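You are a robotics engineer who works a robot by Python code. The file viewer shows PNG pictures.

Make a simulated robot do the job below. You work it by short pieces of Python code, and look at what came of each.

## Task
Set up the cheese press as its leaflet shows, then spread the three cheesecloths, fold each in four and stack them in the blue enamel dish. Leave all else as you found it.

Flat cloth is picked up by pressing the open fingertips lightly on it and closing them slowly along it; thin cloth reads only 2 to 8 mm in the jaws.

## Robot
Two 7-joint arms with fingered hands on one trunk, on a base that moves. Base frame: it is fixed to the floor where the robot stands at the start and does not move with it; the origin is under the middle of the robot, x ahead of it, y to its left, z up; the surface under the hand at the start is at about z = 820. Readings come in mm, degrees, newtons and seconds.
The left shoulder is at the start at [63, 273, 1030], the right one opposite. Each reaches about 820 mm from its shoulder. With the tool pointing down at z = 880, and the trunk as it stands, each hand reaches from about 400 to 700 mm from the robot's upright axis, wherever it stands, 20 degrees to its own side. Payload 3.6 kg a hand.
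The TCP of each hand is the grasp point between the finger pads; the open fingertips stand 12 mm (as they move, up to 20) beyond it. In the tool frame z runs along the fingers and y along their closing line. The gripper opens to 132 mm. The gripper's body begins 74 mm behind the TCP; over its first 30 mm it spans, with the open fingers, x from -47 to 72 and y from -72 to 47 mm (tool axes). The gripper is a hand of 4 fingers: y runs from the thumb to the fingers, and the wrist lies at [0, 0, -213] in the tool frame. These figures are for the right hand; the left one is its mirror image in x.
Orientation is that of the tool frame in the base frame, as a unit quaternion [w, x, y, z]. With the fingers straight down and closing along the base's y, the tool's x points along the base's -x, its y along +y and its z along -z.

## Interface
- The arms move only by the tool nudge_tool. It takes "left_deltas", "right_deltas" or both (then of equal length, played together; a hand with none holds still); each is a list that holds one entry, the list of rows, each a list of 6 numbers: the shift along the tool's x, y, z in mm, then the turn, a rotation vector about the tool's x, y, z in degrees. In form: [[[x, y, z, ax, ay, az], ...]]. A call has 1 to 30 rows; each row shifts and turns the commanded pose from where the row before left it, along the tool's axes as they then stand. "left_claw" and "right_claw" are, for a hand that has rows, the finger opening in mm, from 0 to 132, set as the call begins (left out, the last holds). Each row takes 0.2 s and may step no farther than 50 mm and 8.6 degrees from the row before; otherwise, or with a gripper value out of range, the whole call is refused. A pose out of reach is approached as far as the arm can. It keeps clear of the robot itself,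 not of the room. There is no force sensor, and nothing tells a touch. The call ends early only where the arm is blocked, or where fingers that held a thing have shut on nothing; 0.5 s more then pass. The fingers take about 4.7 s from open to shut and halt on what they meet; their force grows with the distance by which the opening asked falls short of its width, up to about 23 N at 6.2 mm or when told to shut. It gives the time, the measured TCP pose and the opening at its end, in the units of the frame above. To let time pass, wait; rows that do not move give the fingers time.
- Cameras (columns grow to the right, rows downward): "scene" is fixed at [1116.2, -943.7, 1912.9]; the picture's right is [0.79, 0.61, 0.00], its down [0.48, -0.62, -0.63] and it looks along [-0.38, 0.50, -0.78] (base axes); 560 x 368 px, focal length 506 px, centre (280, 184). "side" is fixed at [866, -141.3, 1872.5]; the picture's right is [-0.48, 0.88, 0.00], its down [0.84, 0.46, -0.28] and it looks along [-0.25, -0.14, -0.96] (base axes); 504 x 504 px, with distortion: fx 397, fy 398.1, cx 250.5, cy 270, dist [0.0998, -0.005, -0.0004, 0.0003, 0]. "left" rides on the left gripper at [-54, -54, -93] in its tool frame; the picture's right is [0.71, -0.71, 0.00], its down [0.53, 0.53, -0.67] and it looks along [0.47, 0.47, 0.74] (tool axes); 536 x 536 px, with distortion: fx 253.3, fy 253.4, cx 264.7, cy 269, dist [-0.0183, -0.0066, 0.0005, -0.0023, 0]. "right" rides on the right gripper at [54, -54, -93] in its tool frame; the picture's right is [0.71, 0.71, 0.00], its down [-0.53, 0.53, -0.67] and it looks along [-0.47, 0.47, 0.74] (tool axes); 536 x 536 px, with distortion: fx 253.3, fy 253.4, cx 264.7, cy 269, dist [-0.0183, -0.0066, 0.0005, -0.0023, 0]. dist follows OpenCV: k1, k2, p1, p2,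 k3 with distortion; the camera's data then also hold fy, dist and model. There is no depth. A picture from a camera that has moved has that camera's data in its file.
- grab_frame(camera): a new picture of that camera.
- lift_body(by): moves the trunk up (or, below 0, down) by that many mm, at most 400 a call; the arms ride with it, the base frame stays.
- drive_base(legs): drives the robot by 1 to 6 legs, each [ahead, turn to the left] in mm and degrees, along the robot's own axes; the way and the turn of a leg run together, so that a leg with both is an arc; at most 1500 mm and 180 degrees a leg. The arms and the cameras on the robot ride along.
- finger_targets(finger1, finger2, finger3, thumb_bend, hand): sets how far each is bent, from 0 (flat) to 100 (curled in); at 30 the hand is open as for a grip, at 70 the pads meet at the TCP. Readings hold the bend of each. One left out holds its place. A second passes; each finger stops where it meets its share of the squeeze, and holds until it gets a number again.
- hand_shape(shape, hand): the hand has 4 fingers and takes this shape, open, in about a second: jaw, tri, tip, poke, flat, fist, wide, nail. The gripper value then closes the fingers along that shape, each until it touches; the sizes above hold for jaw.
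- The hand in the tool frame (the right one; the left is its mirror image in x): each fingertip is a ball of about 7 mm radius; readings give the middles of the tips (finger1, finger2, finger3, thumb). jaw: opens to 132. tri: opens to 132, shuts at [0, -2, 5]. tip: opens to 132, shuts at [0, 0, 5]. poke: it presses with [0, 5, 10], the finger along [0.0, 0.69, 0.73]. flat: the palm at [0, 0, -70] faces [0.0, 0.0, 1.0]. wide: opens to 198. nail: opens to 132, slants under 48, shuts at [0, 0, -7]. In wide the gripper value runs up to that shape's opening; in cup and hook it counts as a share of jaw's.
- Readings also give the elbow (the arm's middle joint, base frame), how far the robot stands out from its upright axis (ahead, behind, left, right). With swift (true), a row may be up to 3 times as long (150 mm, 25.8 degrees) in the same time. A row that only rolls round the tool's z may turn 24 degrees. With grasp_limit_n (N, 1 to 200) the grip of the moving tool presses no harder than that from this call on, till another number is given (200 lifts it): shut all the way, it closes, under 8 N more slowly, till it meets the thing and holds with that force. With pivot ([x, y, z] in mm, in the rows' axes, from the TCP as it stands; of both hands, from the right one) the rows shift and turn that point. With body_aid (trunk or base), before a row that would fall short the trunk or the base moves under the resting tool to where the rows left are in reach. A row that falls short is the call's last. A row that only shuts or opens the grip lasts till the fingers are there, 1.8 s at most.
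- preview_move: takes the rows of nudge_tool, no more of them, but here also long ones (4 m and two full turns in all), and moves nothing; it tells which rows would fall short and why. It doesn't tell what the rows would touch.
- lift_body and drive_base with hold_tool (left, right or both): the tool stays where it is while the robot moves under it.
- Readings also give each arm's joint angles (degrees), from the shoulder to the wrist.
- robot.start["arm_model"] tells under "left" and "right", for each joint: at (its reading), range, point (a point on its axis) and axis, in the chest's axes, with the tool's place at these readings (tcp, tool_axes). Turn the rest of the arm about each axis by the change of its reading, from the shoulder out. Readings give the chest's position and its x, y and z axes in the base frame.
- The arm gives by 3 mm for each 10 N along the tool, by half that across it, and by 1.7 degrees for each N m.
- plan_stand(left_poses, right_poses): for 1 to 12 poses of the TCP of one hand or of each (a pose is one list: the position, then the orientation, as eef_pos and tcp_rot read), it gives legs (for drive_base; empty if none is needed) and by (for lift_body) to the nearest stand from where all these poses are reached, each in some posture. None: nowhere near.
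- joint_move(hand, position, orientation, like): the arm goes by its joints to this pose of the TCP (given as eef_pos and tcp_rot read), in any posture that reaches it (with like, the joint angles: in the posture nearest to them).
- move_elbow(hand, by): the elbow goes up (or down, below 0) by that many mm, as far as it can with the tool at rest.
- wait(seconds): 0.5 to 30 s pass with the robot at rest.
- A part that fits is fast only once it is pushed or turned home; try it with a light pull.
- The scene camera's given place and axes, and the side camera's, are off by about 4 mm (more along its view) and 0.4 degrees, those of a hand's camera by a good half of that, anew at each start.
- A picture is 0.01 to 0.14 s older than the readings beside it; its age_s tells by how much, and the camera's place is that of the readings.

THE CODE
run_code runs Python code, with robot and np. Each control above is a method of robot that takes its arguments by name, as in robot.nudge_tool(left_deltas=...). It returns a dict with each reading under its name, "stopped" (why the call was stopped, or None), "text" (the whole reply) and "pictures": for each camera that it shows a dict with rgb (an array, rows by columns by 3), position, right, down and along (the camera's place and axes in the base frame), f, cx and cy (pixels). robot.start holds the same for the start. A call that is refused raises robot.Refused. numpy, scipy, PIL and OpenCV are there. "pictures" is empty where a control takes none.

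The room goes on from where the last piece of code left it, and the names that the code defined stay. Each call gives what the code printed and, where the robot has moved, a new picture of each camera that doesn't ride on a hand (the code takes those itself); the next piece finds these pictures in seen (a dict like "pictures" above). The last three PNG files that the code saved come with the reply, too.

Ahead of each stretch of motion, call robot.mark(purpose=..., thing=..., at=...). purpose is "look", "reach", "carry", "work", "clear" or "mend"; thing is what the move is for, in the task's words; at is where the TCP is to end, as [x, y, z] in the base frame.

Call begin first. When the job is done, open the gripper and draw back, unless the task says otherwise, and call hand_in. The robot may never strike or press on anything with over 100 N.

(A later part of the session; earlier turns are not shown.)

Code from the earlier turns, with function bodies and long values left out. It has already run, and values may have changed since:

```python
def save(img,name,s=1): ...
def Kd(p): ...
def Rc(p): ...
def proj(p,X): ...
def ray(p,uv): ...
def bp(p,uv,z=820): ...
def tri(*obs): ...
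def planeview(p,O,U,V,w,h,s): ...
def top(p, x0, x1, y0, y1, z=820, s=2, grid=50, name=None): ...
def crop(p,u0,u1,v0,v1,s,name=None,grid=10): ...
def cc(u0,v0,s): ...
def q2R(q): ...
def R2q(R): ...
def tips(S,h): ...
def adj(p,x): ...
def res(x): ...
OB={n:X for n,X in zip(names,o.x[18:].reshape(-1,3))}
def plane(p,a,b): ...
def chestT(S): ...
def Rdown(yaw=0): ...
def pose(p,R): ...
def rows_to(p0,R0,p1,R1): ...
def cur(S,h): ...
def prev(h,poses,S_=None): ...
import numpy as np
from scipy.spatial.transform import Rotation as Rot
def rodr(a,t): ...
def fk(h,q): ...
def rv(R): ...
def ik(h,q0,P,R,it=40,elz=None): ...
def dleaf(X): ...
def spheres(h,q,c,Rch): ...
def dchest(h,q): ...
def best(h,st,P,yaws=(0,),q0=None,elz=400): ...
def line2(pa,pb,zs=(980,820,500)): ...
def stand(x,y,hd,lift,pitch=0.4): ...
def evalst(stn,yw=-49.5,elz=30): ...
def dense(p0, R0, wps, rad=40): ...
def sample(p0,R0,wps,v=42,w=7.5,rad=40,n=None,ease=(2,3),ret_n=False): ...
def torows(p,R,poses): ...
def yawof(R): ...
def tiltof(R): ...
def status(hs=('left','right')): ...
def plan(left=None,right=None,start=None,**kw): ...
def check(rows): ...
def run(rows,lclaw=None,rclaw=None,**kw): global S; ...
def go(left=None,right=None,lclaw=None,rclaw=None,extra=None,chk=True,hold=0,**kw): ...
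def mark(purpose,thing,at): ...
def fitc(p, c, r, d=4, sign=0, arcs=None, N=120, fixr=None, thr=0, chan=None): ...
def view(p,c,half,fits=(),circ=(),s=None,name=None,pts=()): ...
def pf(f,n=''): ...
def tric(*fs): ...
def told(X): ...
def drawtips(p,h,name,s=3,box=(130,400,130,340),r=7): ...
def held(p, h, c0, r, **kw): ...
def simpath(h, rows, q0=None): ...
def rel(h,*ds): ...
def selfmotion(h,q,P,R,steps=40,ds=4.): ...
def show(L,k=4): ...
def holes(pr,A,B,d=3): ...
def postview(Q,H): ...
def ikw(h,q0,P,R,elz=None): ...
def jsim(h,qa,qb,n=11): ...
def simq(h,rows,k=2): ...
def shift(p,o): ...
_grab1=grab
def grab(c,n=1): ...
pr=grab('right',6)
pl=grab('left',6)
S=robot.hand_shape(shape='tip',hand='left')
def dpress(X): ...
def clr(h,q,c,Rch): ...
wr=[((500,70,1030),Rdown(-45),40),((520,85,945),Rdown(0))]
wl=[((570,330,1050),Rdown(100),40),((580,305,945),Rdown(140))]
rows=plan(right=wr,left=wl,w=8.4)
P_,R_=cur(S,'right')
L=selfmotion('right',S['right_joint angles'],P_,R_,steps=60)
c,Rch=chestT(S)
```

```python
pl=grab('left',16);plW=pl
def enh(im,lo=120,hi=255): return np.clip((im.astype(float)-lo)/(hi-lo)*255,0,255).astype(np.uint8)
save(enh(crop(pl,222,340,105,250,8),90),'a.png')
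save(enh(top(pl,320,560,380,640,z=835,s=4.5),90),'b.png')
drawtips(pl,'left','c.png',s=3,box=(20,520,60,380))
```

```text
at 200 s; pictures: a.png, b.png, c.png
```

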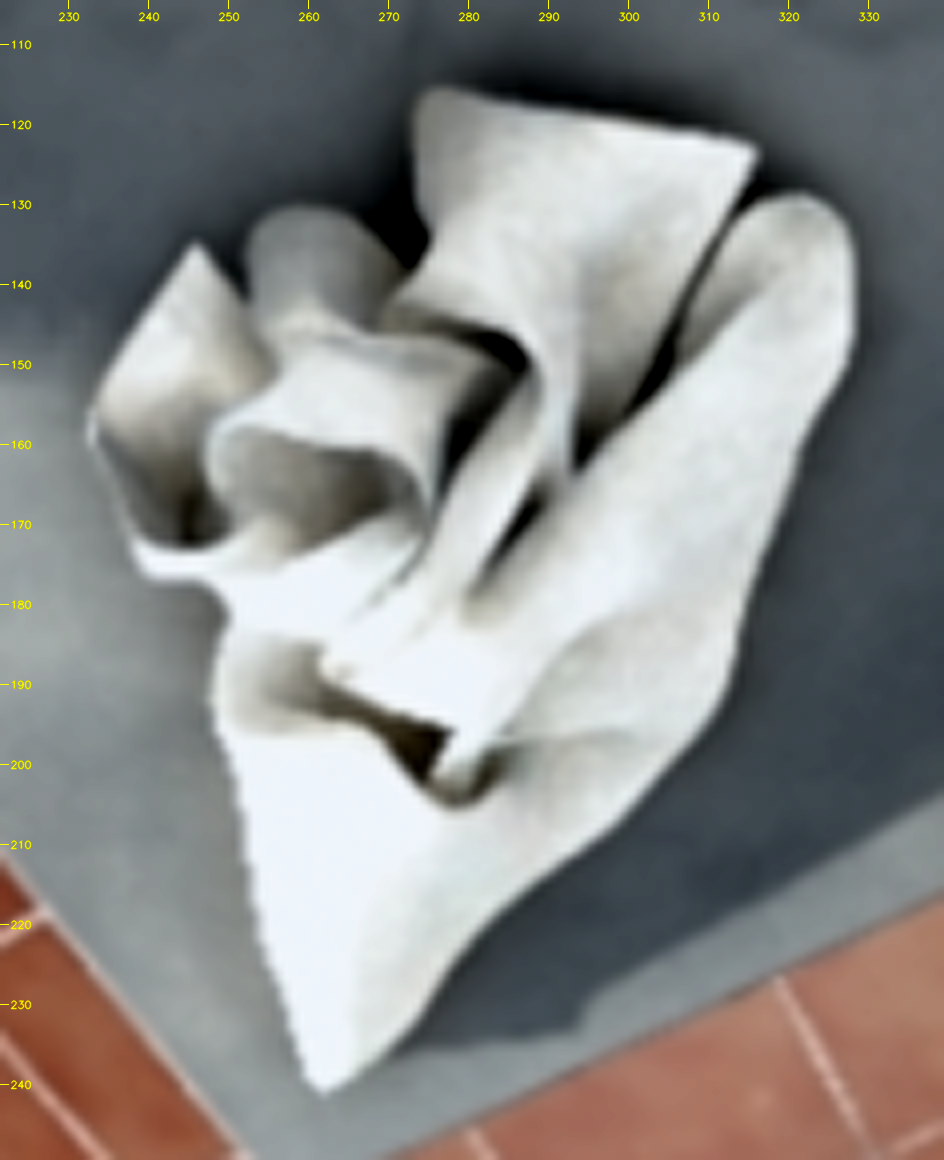

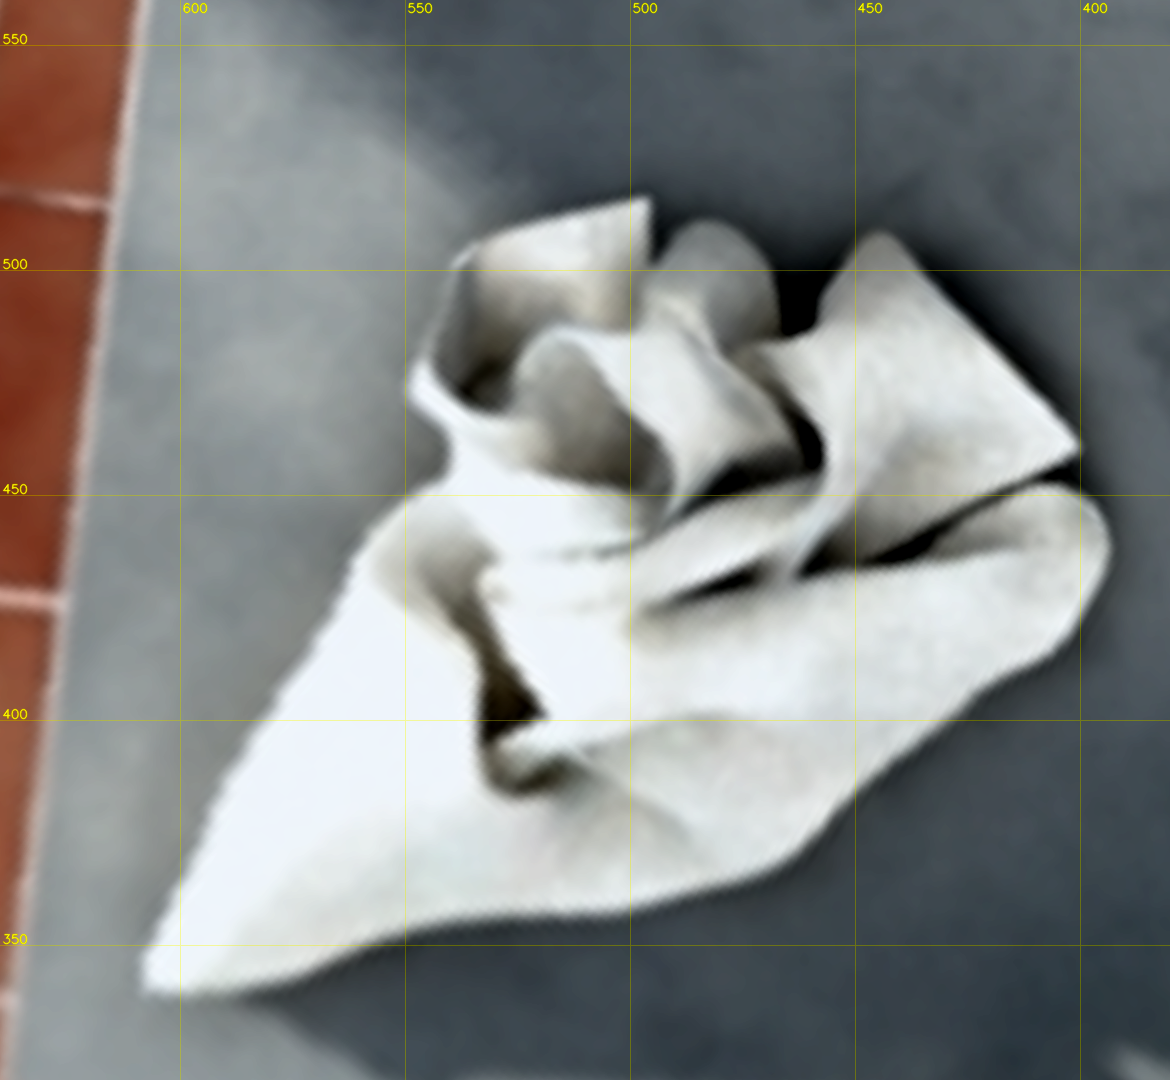

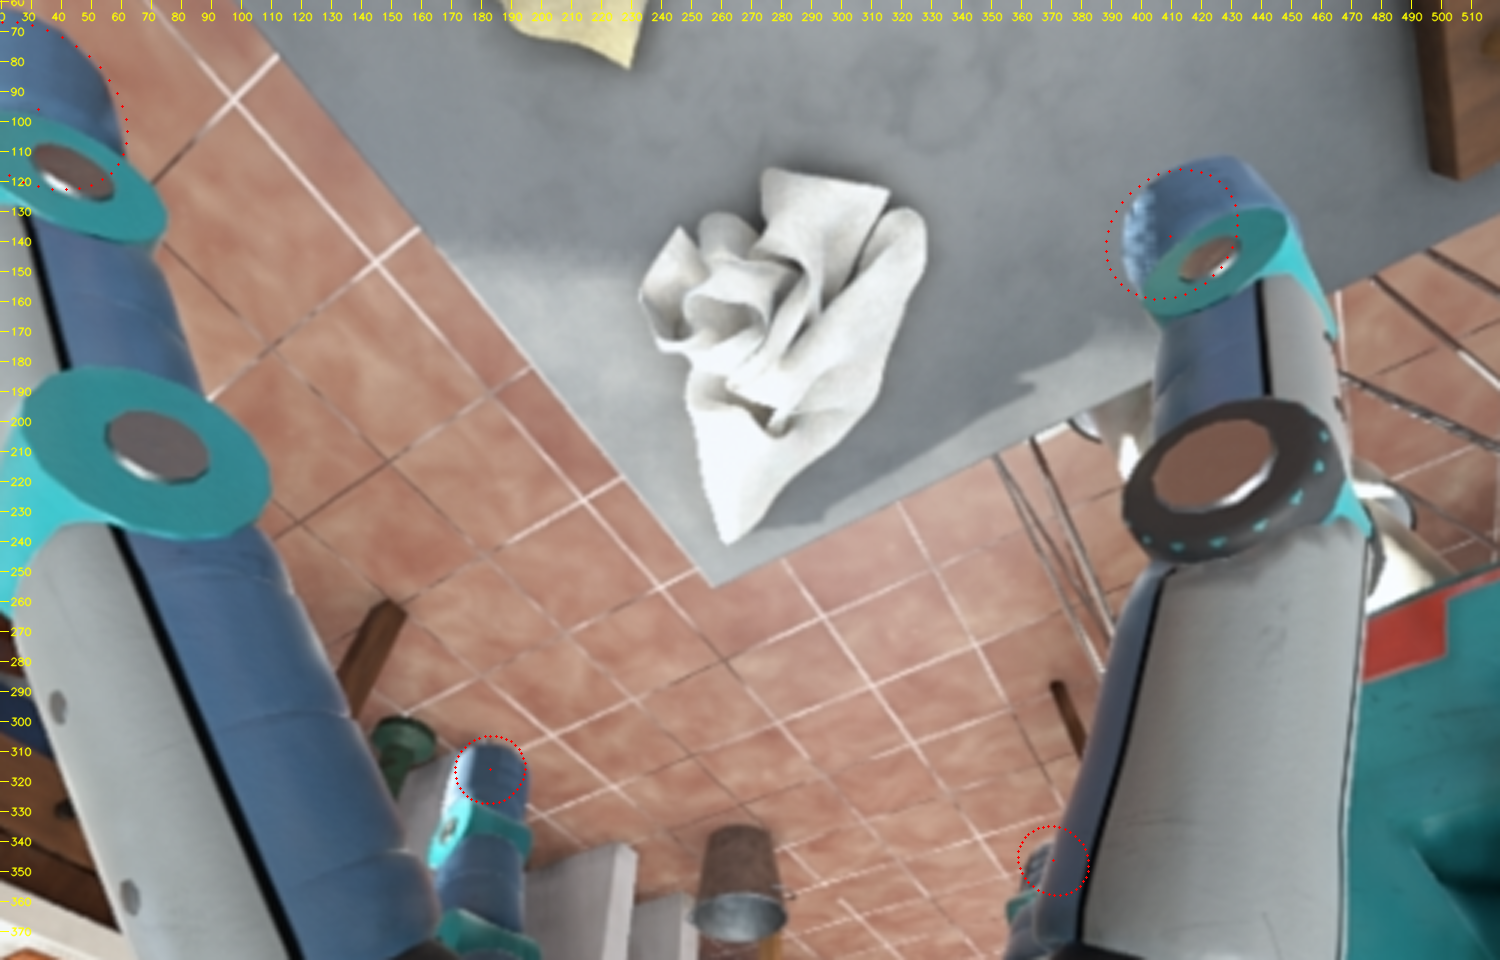

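```python
mark('reach','blue cheesecloth',(525,110,833))
S=robot.move_elbow(hand='right',by=170);status(['right'])
wr=[((500,70,1030),Rdown(0),40),((520,100,935),Rdown(95))];wl=[((565,330,1050),Rdown(45),40),((575,305,935),Rdown(55))]
rows=plan(right=wr,left=wl,w=8.4);simq('right',rows['right'],5);simq('left',rows['left'],8);print(check(rows))
```

```text
right [ 412.7   51.7 1060.8] yaw -94.0 tilt [ 0.1 -0.1] open 132.0 q [ 121   60 -112  122  114  -62   68] elb [ 272 -169 1400] leafclr 138
t 202.3 base [71.0, 286.3, -7.8] chest [74.7, 282.7, 1202.4] stopped None
[ 416   52 1060] [ 120   59 -112  121  114  -62   64] [ 276 -168 1397] 136 0
[ 452   60 1047] [ 113   56 -106  113  112  -65   23] [ 301 -161 1369] 136 0
[ 487   69 1030] [ 107   51 -102  104  109  -68  -21] [ 324 -150 1339] 134 0
[506  80 998] [101  46 -99  98 105 -69 -62] [ 343 -139 1307] 128 0
[515  93 957] [  95   42  -97   94  100  -68 -103] [ 357 -127 1273] 111 0
[520 100 935] [  93   39  -97   92   98  -67 -124] [ 364 -119 1255] 106 0
[ 524  449 1178] [ 85  58 -48 102 -77 113  -9] [ 425  694 1272] 385 0
[ 547  382 1105] [ 84  46 -56  97 -86 105  14] [ 450  643 1240] 304 0
[ 567  325 1025] [ 80  35 -62  87 -95  98  31] [ 461  592 1201] 236 0
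[575 305 935] [  74   29  -67   80 -102   90   37] [ 457  569 1154] 197 0
(True, 'every row is in reach')
at 202 s; pictures: scene, side
```

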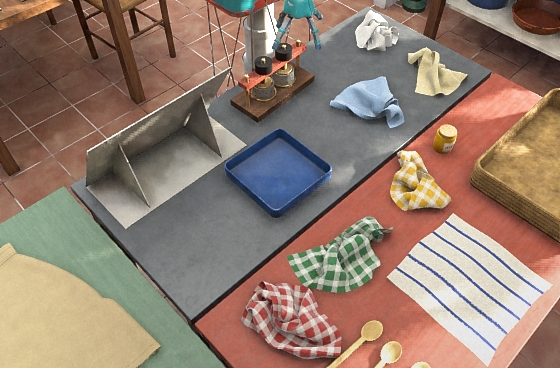

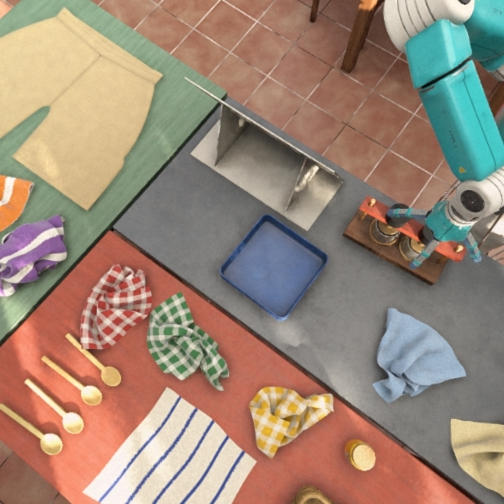

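```python
wr=[((500,70,1030),Rdown(-85),40),((520,95,925),Rdown(-76))];wl=[((565,330,1050),Rdown(45),40),((575,305,925),Rdown(64))]
go(right=wr,left=wl,lclaw=44,rclaw=44)
pr=grab('right',6);pl=grab('left',6);save(pr['rgb'],'r.png',2);save(pl['rgb'],'l.png',2)
print(S['right_fingertips'],S['left_fingertips'])
save(np.hstack([view(pl,(580,300,832),70),view(pr,(520,100,840),70)]),'a.png')
```

```text
left [574.9 304.6 925.1] yaw 63.8 tilt [-0.3 -0. ] open 44.2 q [ 79  30 -77  80 -95  83  46] elb [ 461  568 1179] leafclr 195
right [519.9  95.4 925.5] yaw -76.2 tilt [-0.2  0.3] open 43.5 q [ 102   37 -112   92  108  -56   43] elb [ 365  -95 1295] leafclr 69
t 205.1 base [71.0, 286.3, -7.8] chest [74.6, 283.0, 1202.6] stopped None
[[94.9, 0.4, -8.0], [-0.3, 29.1, 4.6], [-97.4, 0.0, -10.2], [0.1, -28.5, 4.4]] [[-95.2, 0.4, -7.9], [-0.3, 27.7, 4.7], [96.3, 0.1, -9.7], [-0.4, -28.9, 4.8]]
at 205 s; pictures: scene, side, r.png, l.png, a.png
```

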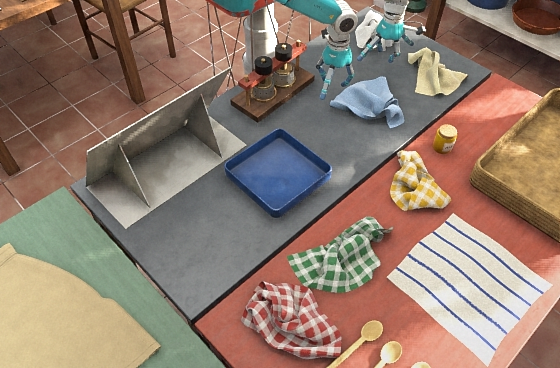

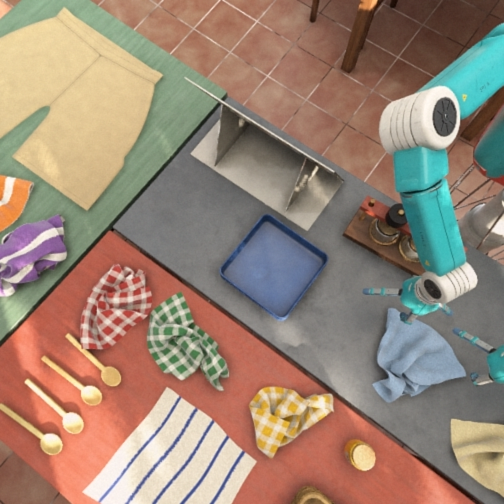

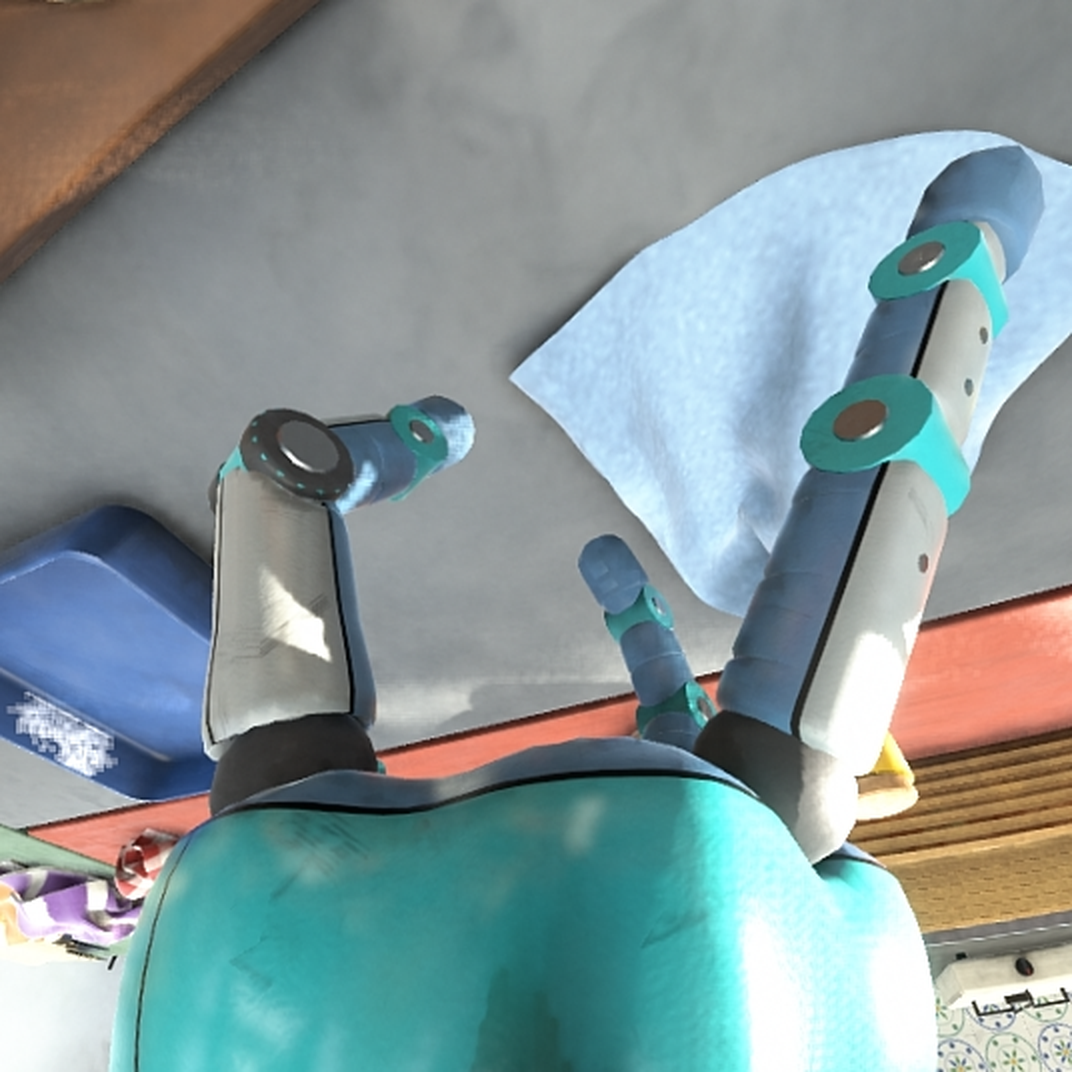

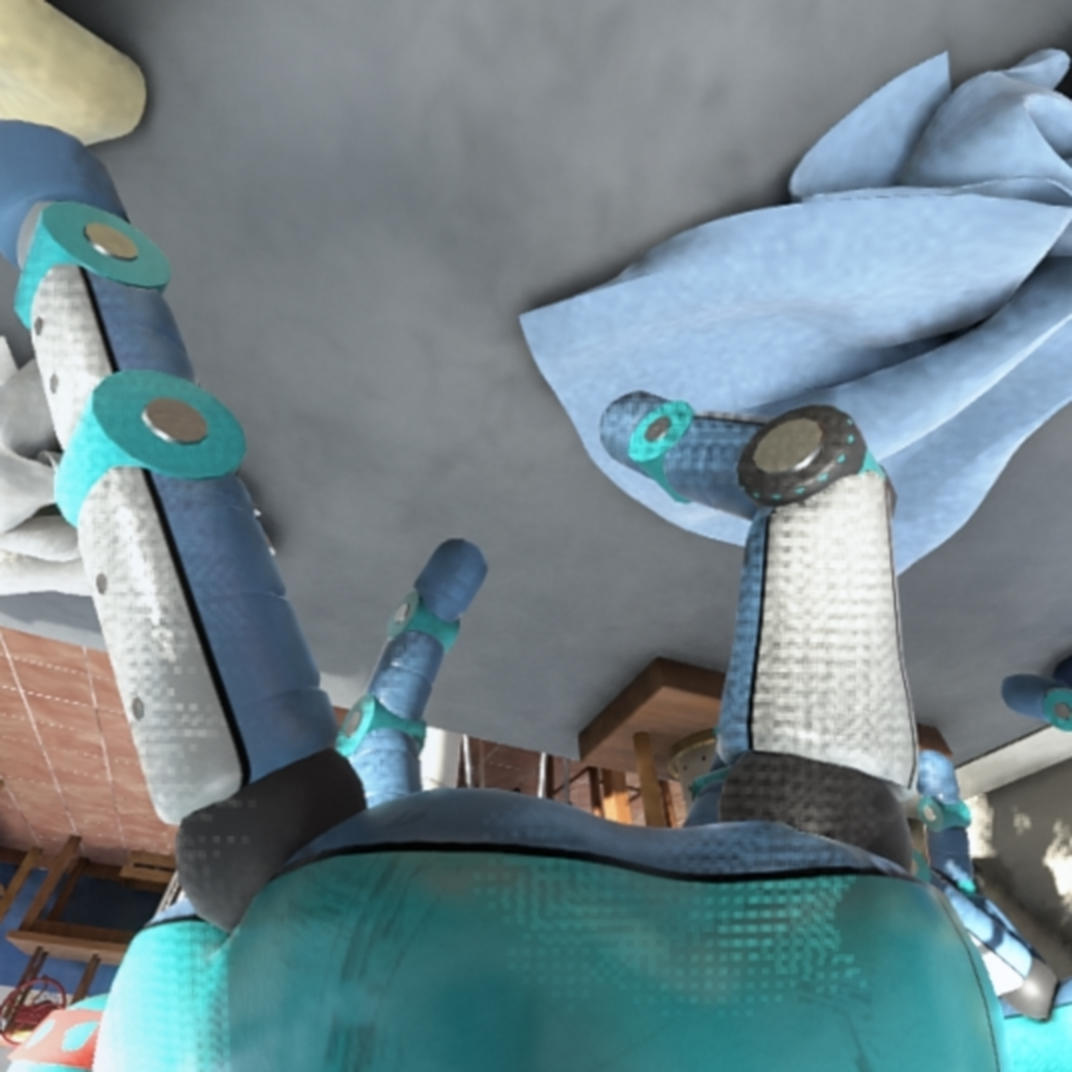

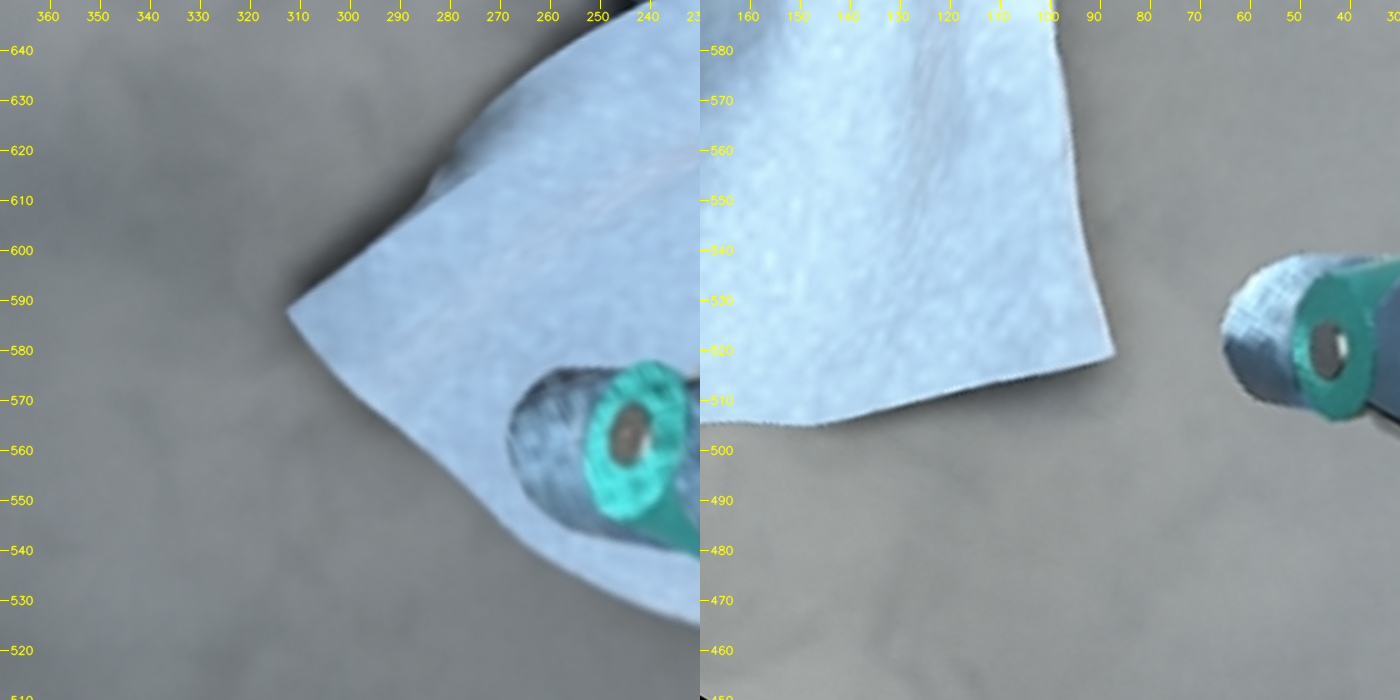

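```python
gr=np.array([542,115,831.5]);gl=np.array([592,276,831.5])
go(right=[((gr[0],gr[1],875),Rdown(-60),15),(gr,None)],left=[((gl[0],gl[1],875),Rdown(65),15),(gl,None)],v=22)
pr=grab('right',4);pl=grab('left',4);save(np.hstack([pl['rgb'],pr['rgb']]),'a.png',1.5)
print(S['right_fingertips'],S['left_fingertips'])
```

```text
left [592.1 276.3 833.7] yaw 65.1 tilt [0. 0.] open 44.6 q [  74   18  -81   60 -100   75   40] elb [ 448  515 1128] leafclr 190
right [542.6 114.9 832.7] yaw -59.9 tilt [ 0.4 -0.2] open 44.2 q [  91   26 -113   76  104  -52   25] elb [ 384  -59 1217] leafclr 67
t 206.9 base [71.0, 286.3, -7.8] chest [73.7, 283.3, 1201.8] stopped None
[[94.9, 0.4, -8.0], [0.3, 28.2, 5.6], [-97.4, 0.0, -10.2], [0.1, -28.5, 4.4]] [[-95.2, 0.4, -7.9], [-0.1, 26.6, 5.4], [96.3, 0.1, -9.7], [-0.4, -28.9, 4.8]]
at 207 s; pictures: scene, side, a.png
```

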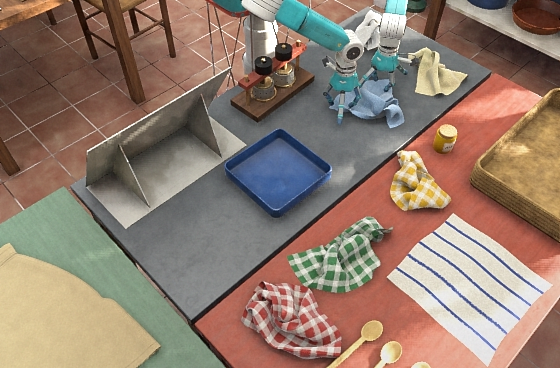

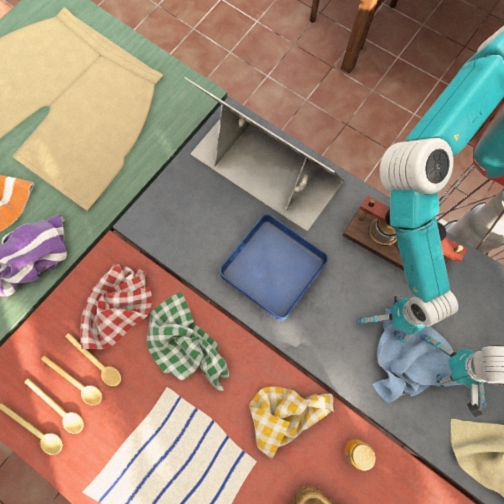

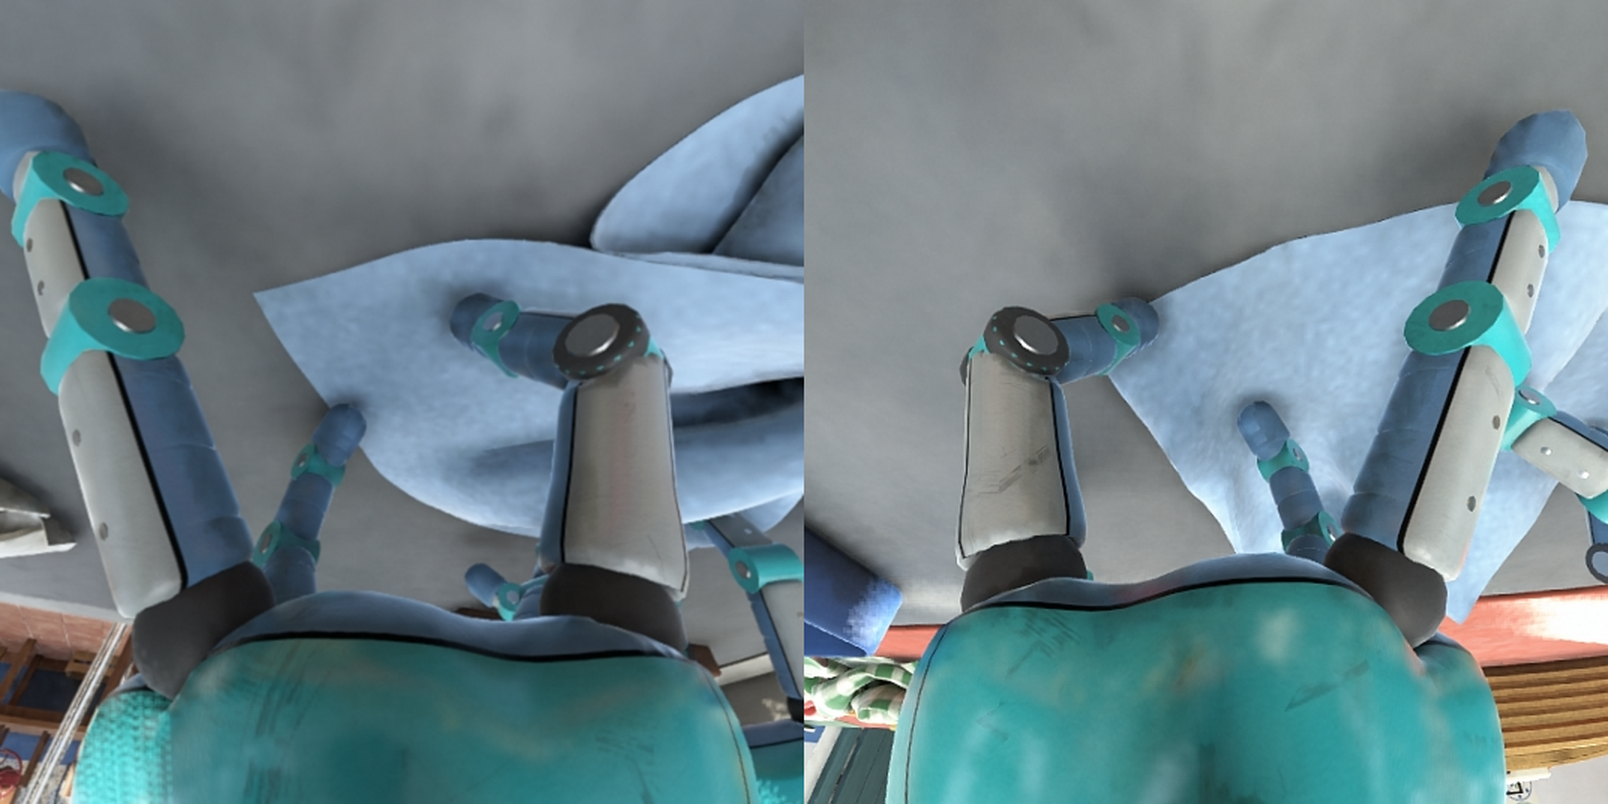

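```python
import inspect
status()
```

```text
left [592.1 276.3 833.7] yaw 65.1 tilt [0. 0.] open 44.6 q [  74   18  -81   60 -100   75   40] elb [ 448  515 1128] leafclr 190
right [542.6 114.9 832.7] yaw -59.9 tilt [ 0.4 -0.2] open 44.2 q [  91   26 -113   76  104  -52   25] elb [ 384  -59 1217] leafclr 67
t 206.9 base [71.0, 286.3, -7.8] chest [73.7, 283.3, 1201.8] stopped None
at 207 s; pictures: none, as the robot has not moved
```

```python
ps=grab('scene',3);pd=grab('side',3);pl=grab('left',2);pr=grab('right',2)
a=top(ps,250,850,-400,680,s=1.3,name='a.png')
save(np.hstack([pl['rgb'],pr['rgb']]),'b.png',1.4)
save(pd['rgb'],'c.png',1.8)
print(tips(S,'left'),tips(S,'right'))
```

```text
[[631.83219371 362.81330986 841.6       ]
 [568.01635148 287.59370949 828.3       ]
 [551.45103205 188.99959104 843.4       ]
 [618.48029383 264.49110093 828.9       ]] [[495.30259767 197.23591659 840.04319907]
 [566.88581423 129.27907471 827.21078898]
 [591.37088069  30.67451563 843.57515418]
 [517.92340844 100.67658105 828.18555847]]
at 207 s; pictures: a.png, b.png, c.png
```

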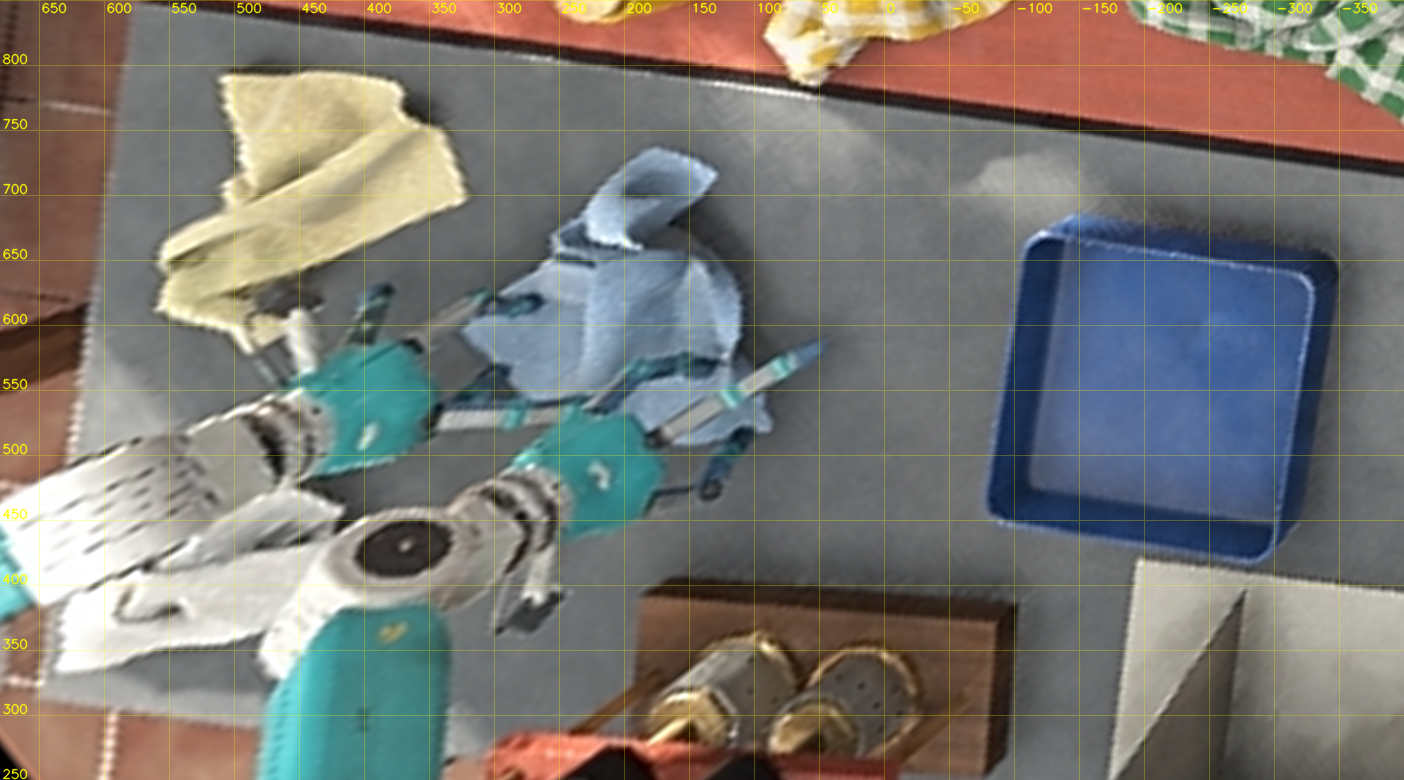

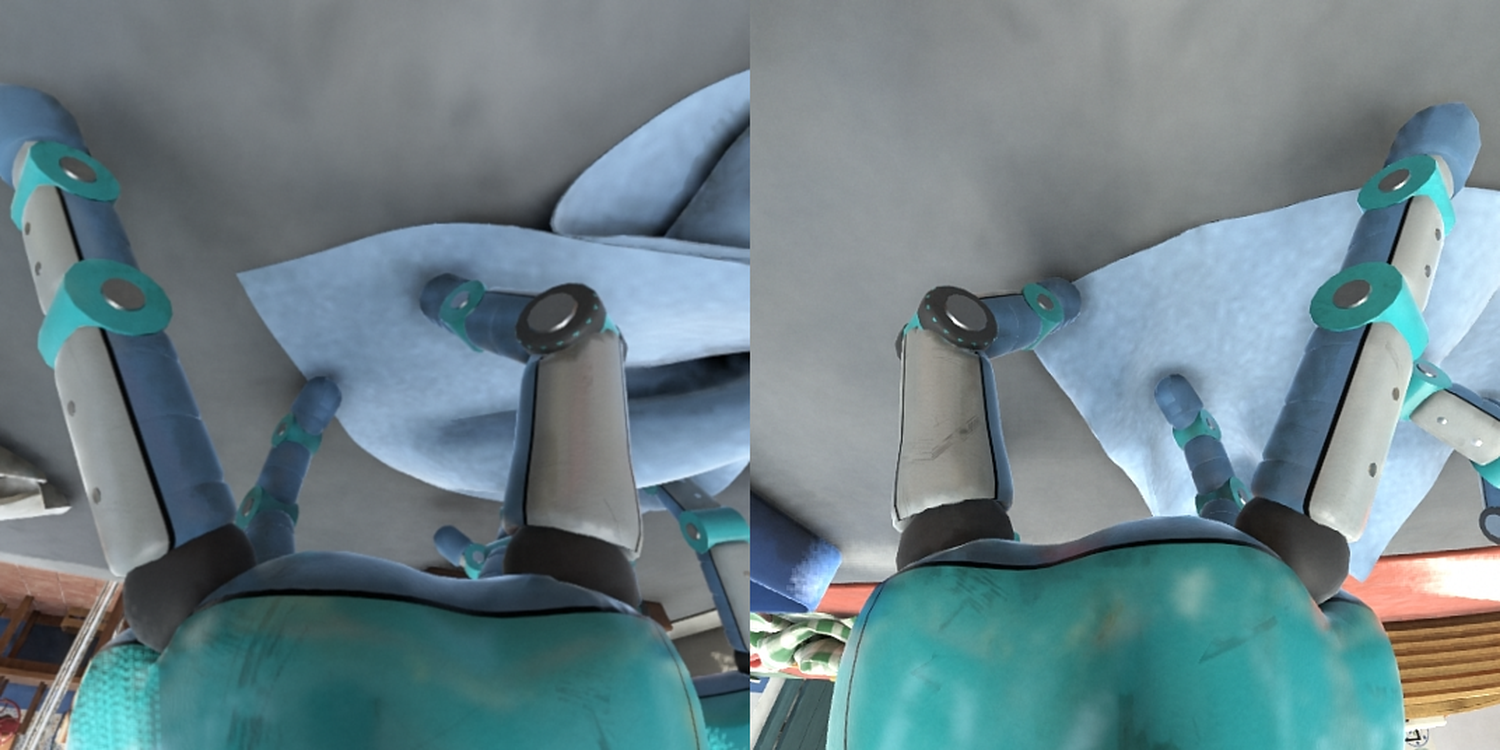

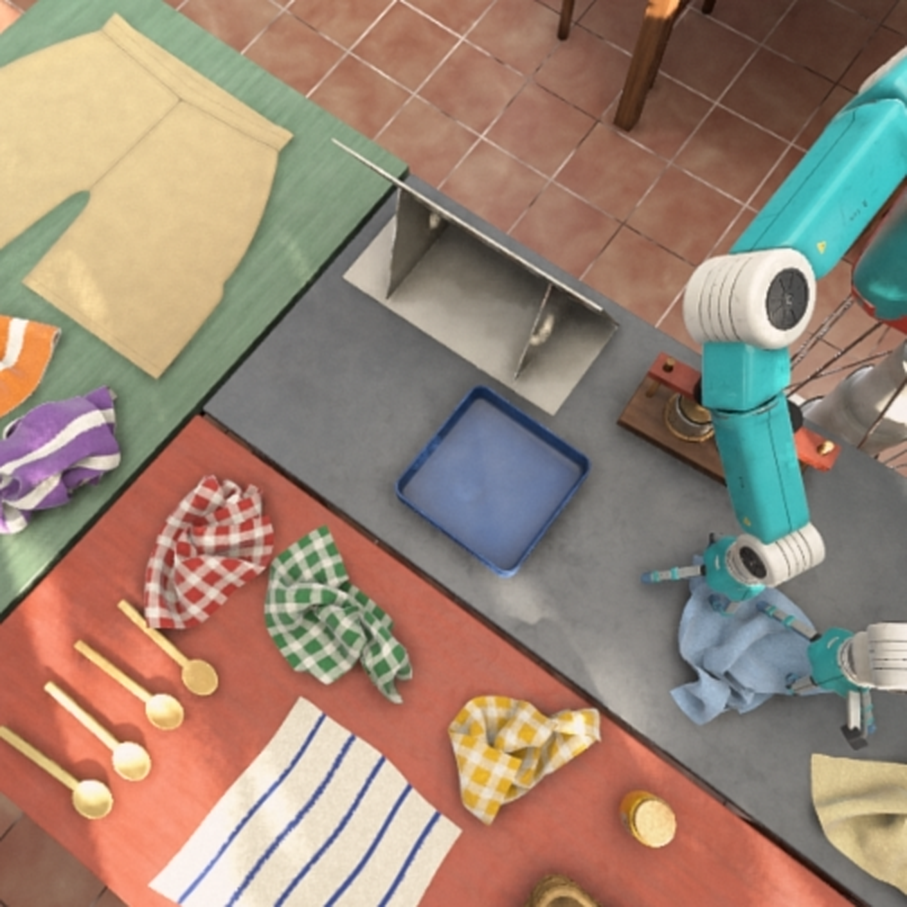

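```python
mark('reach','blue cheesecloth',cur(S,'right')[0])
Z=[[0.]*6]
S=robot.nudge_tool(left_deltas=[Z],right_deltas=[Z],left_claw=0.,right_claw=0.,grasp_limit_n=20)
status();print(S['text'][:1500])
pl=grab('left',2);pr=grab('right',2)
save(np.hstack([pl['rgb'],pr['rgb']]),'b.png',1.4)
```

```text
left [592.3 275.8 835.3] yaw 65.1 tilt [ 0.2 -0. ] open 0.0 q [  74   18  -81   60 -100   75   40] elb [ 448  515 1129] leafclr 190
right [542.7 115.1 833.5] yaw -59.9 tilt [ 0.4 -0.2] open 0.0 q [  91   26 -112   76  103  -52   25] elb [ 384  -59 1217] leafclr 67
t 209.8 base [71.0, 286.3, -7.8] chest [73.6, 283.3, 1201.7] stopped None
time_s: 209.8
left_eef_pos: [592.3, 275.8, 835.3]
left_tcp_rot: [0.001, -0.538, 0.843, -0.001]
left_opening: 0.0
left_shape: tip
left_bend: [15.0, 69.0, 15.0, 70.0]
left_fingertips: [[-87.8, -0.2, -1.7], [-0.2, 8.3, 5.8], [86.6, -0.1, -2.2], [0.2, -6.1, 5.9]]
left_joint angles: [74.3, 18.2, -80.6, 60.5, -99.6, 74.9, 40.0]
left_elbow: [447.9, 514.9, 1128.9]
right_eef_pos: [542.7, 115.1, 833.5]
right_tcp_rot: [0.004, 0.499, 0.866, 0.0]
right_opening: 0.0
right_shape: tip
right_bend: [18.0, 69.0, 16.0, 70.0]
right_fingertips: [[85.5, -0.4, -0.1], [0.3, 6.8, 5.8], [-86.4, -0.3, -1.3], [-0.6, -4.6, 6.1]]
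right_joint angles: [90.9, 25.8, -112.5, 76.4, 103.4, -52.4, 25.3]
right_elbow: [383.9, -59.0, 1216.9]
left joints allow a turn about the tool's z of: [210.0, -130.0]
right joints allow a turn about the tool's z of: [170.0, -190.0]
trunk travel left (down, up): [-480.0, 196.0]
robot x, y, heading: [71.0, 286.3, -7.8]
stands out: [610.0, 260.0, 360.0, 370.0]
chest position: [73.6, 283.3, 1201.7]
chest axes: [[0.9909, -0.1337, -0.0141], [0.1337, 0.991, 0.0], [0.014, -0.0019, 0.9999]]
at 210 s; pictures: scene, side, b.png
```

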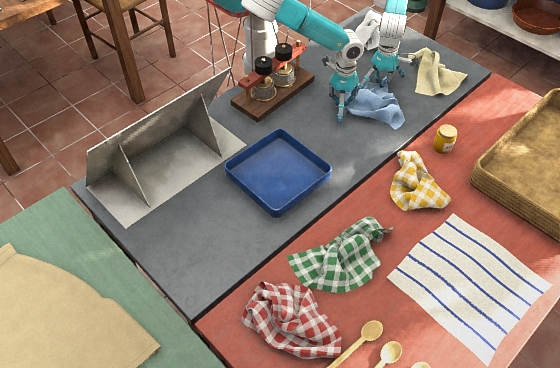

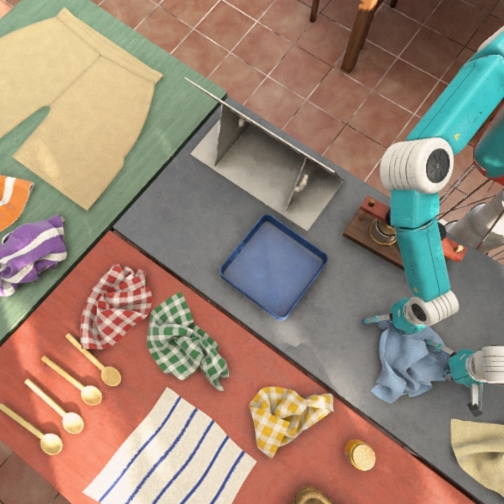

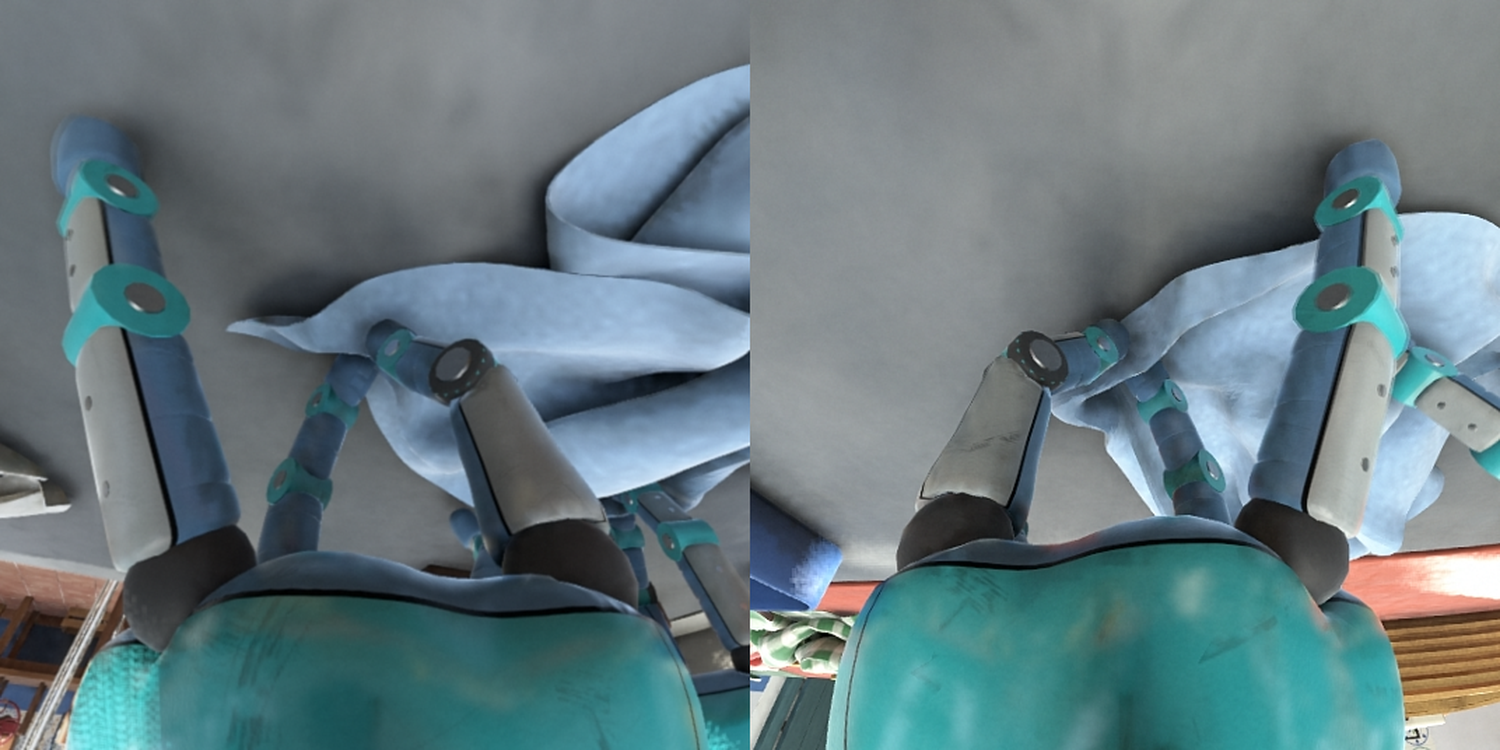

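```python
def Rt(yaw,tdir=0,tilt=0):
    ax=np.array([np.sin(np.radians(tdir)),-np.cos(np.radians(tdir)),0.])   # fingers lean toward tdir
    return Rot.from_rotvec(ax*np.radians(tilt)).as_matrix()@Rdown(yaw)
print(Rt(0,0,30)[:,2])
def look(name='b.png',n=1,s=1.4):
    global pl,pr
    pl=grab('left',n);pr=grab('right',n);save(np.hstack([pl['rgb'],pr['rgb']]),name,s)
L1=[([610,274,950],Rt(72,0,8))];R1=[([578,102,950],Rt(-53,0,8))]
L2=[([735,272,1115],Rt(82,0,28))];R2=[([735,90,1115],Rt(-43,0,28))]
rows=plan(L1+L2,R1+R2);print(check(rows))
mark('work','blue cheesecloth',[578,102,950])
go(L1,R1,v=25)
look()
ps=grab('scene',2);crop(ps,300,480,0,150,5,'a.png',grid=0);
```

```text
[ 0.5        0.        -0.8660254]
(True, 'every row is in reach')
left [609.7 274.5 947.3] yaw 72.6 tilt [8.2 0. ] open 0.0 q [  84   26  -78   74 -101   81   55] elb [ 462  537 1194] leafclr 203
right [578.2 101.2 948.1] yaw -53.0 tilt [7.9 0.2] open 0.0 q [ 101   35 -108   84  103  -57   19] elb [ 369  -87 1290] leafclr 104
t 212.4 base [71.0, 286.3, -7.8] chest [74.8, 283.0, 1201.9] stopped None
at 212 s; pictures: scene, side, b.png, a.png
```

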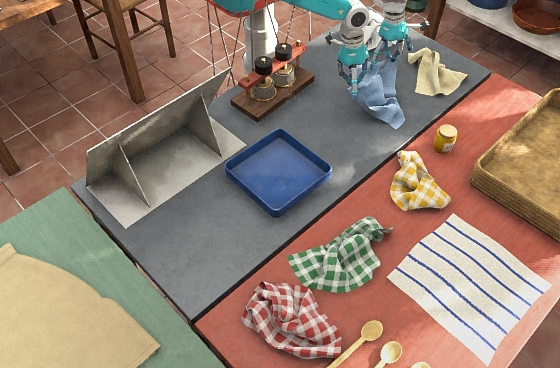

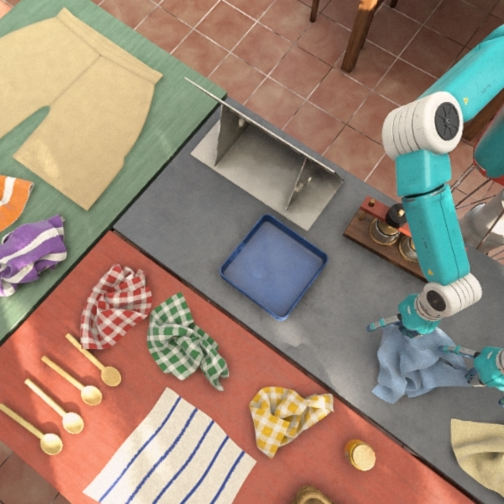

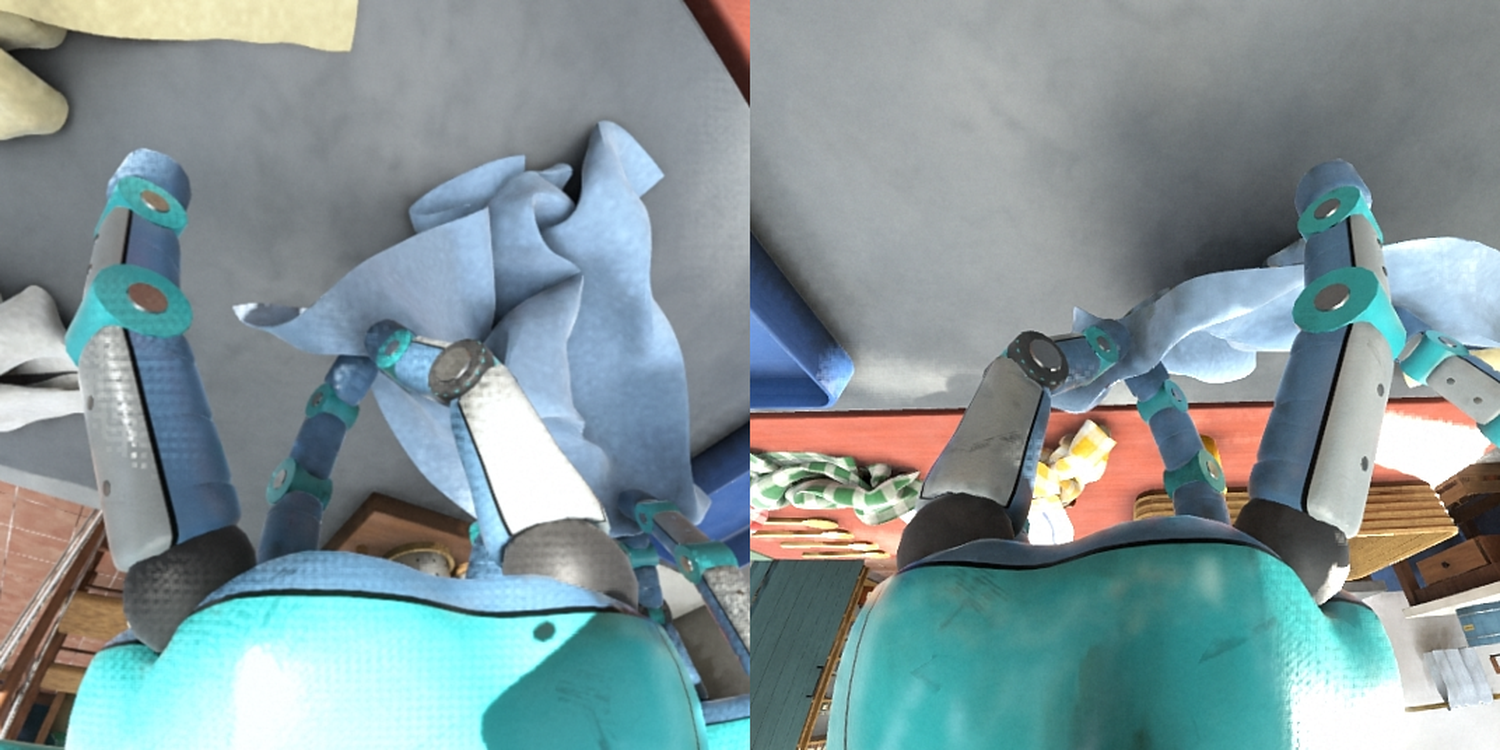

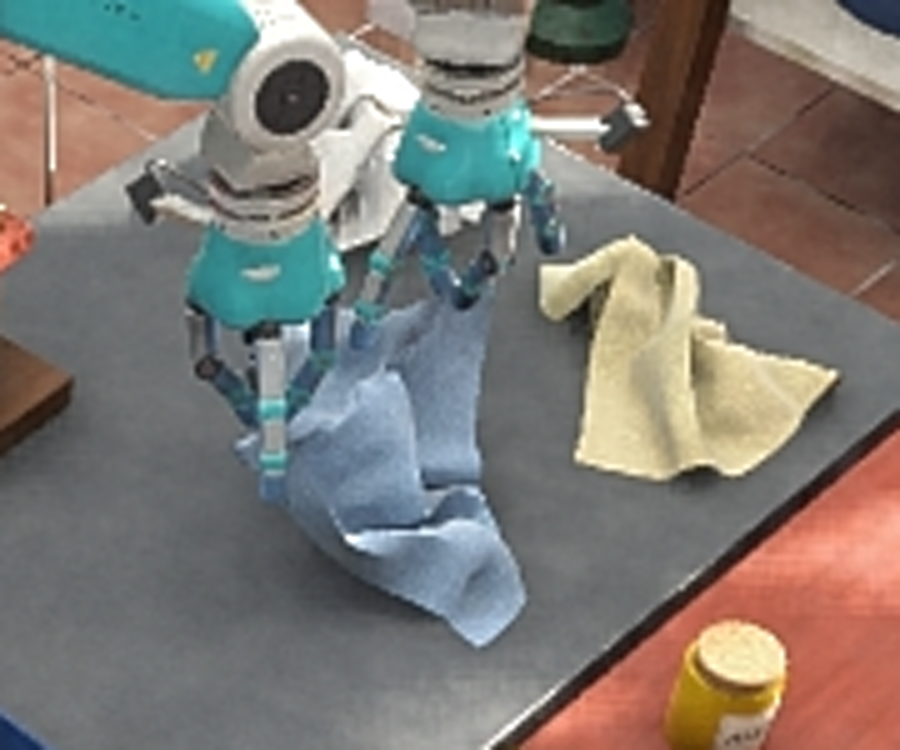

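```python
L2=[([650,276,1060],Rt(78,0,18),60),([730,274,1140],Rt(82,0,28))];R2=[([640,94,1060],Rt(-47,0,18),60),([730,88,1140],Rt(-43,0,28))]
mark('work','blue cheesecloth',[730,88,1140])
go(L2,R2,v=32,hold=3)
look()
ps=grab('scene',2);crop(ps,320,520,0,160,5,'a.png',grid=0);
pd=grab('side',2);crop(pd,340,504,280,460,5,'c.png',grid=0);
```

```text
left [ 731.   273.1 1139.6] yaw 82.6 tilt [28.1 -0.1] open 0.0 q [ 101   24  -74   53 -104   82   50] elb [ 453  499 1289] leafclr 360
right [ 729.9   87.3 1139.3] yaw -46.9 tilt [27.8 -0.3] open 0.0 q [109  29 -99  50 105 -64 -12] elb [ 369  -39 1329] leafclr 209
t 215.0 base [71.0, 286.3, -7.8] chest [75.1, 282.9, 1201.8] stopped None
at 216 s; pictures: scene, side, b.png, a.png, c.png
```

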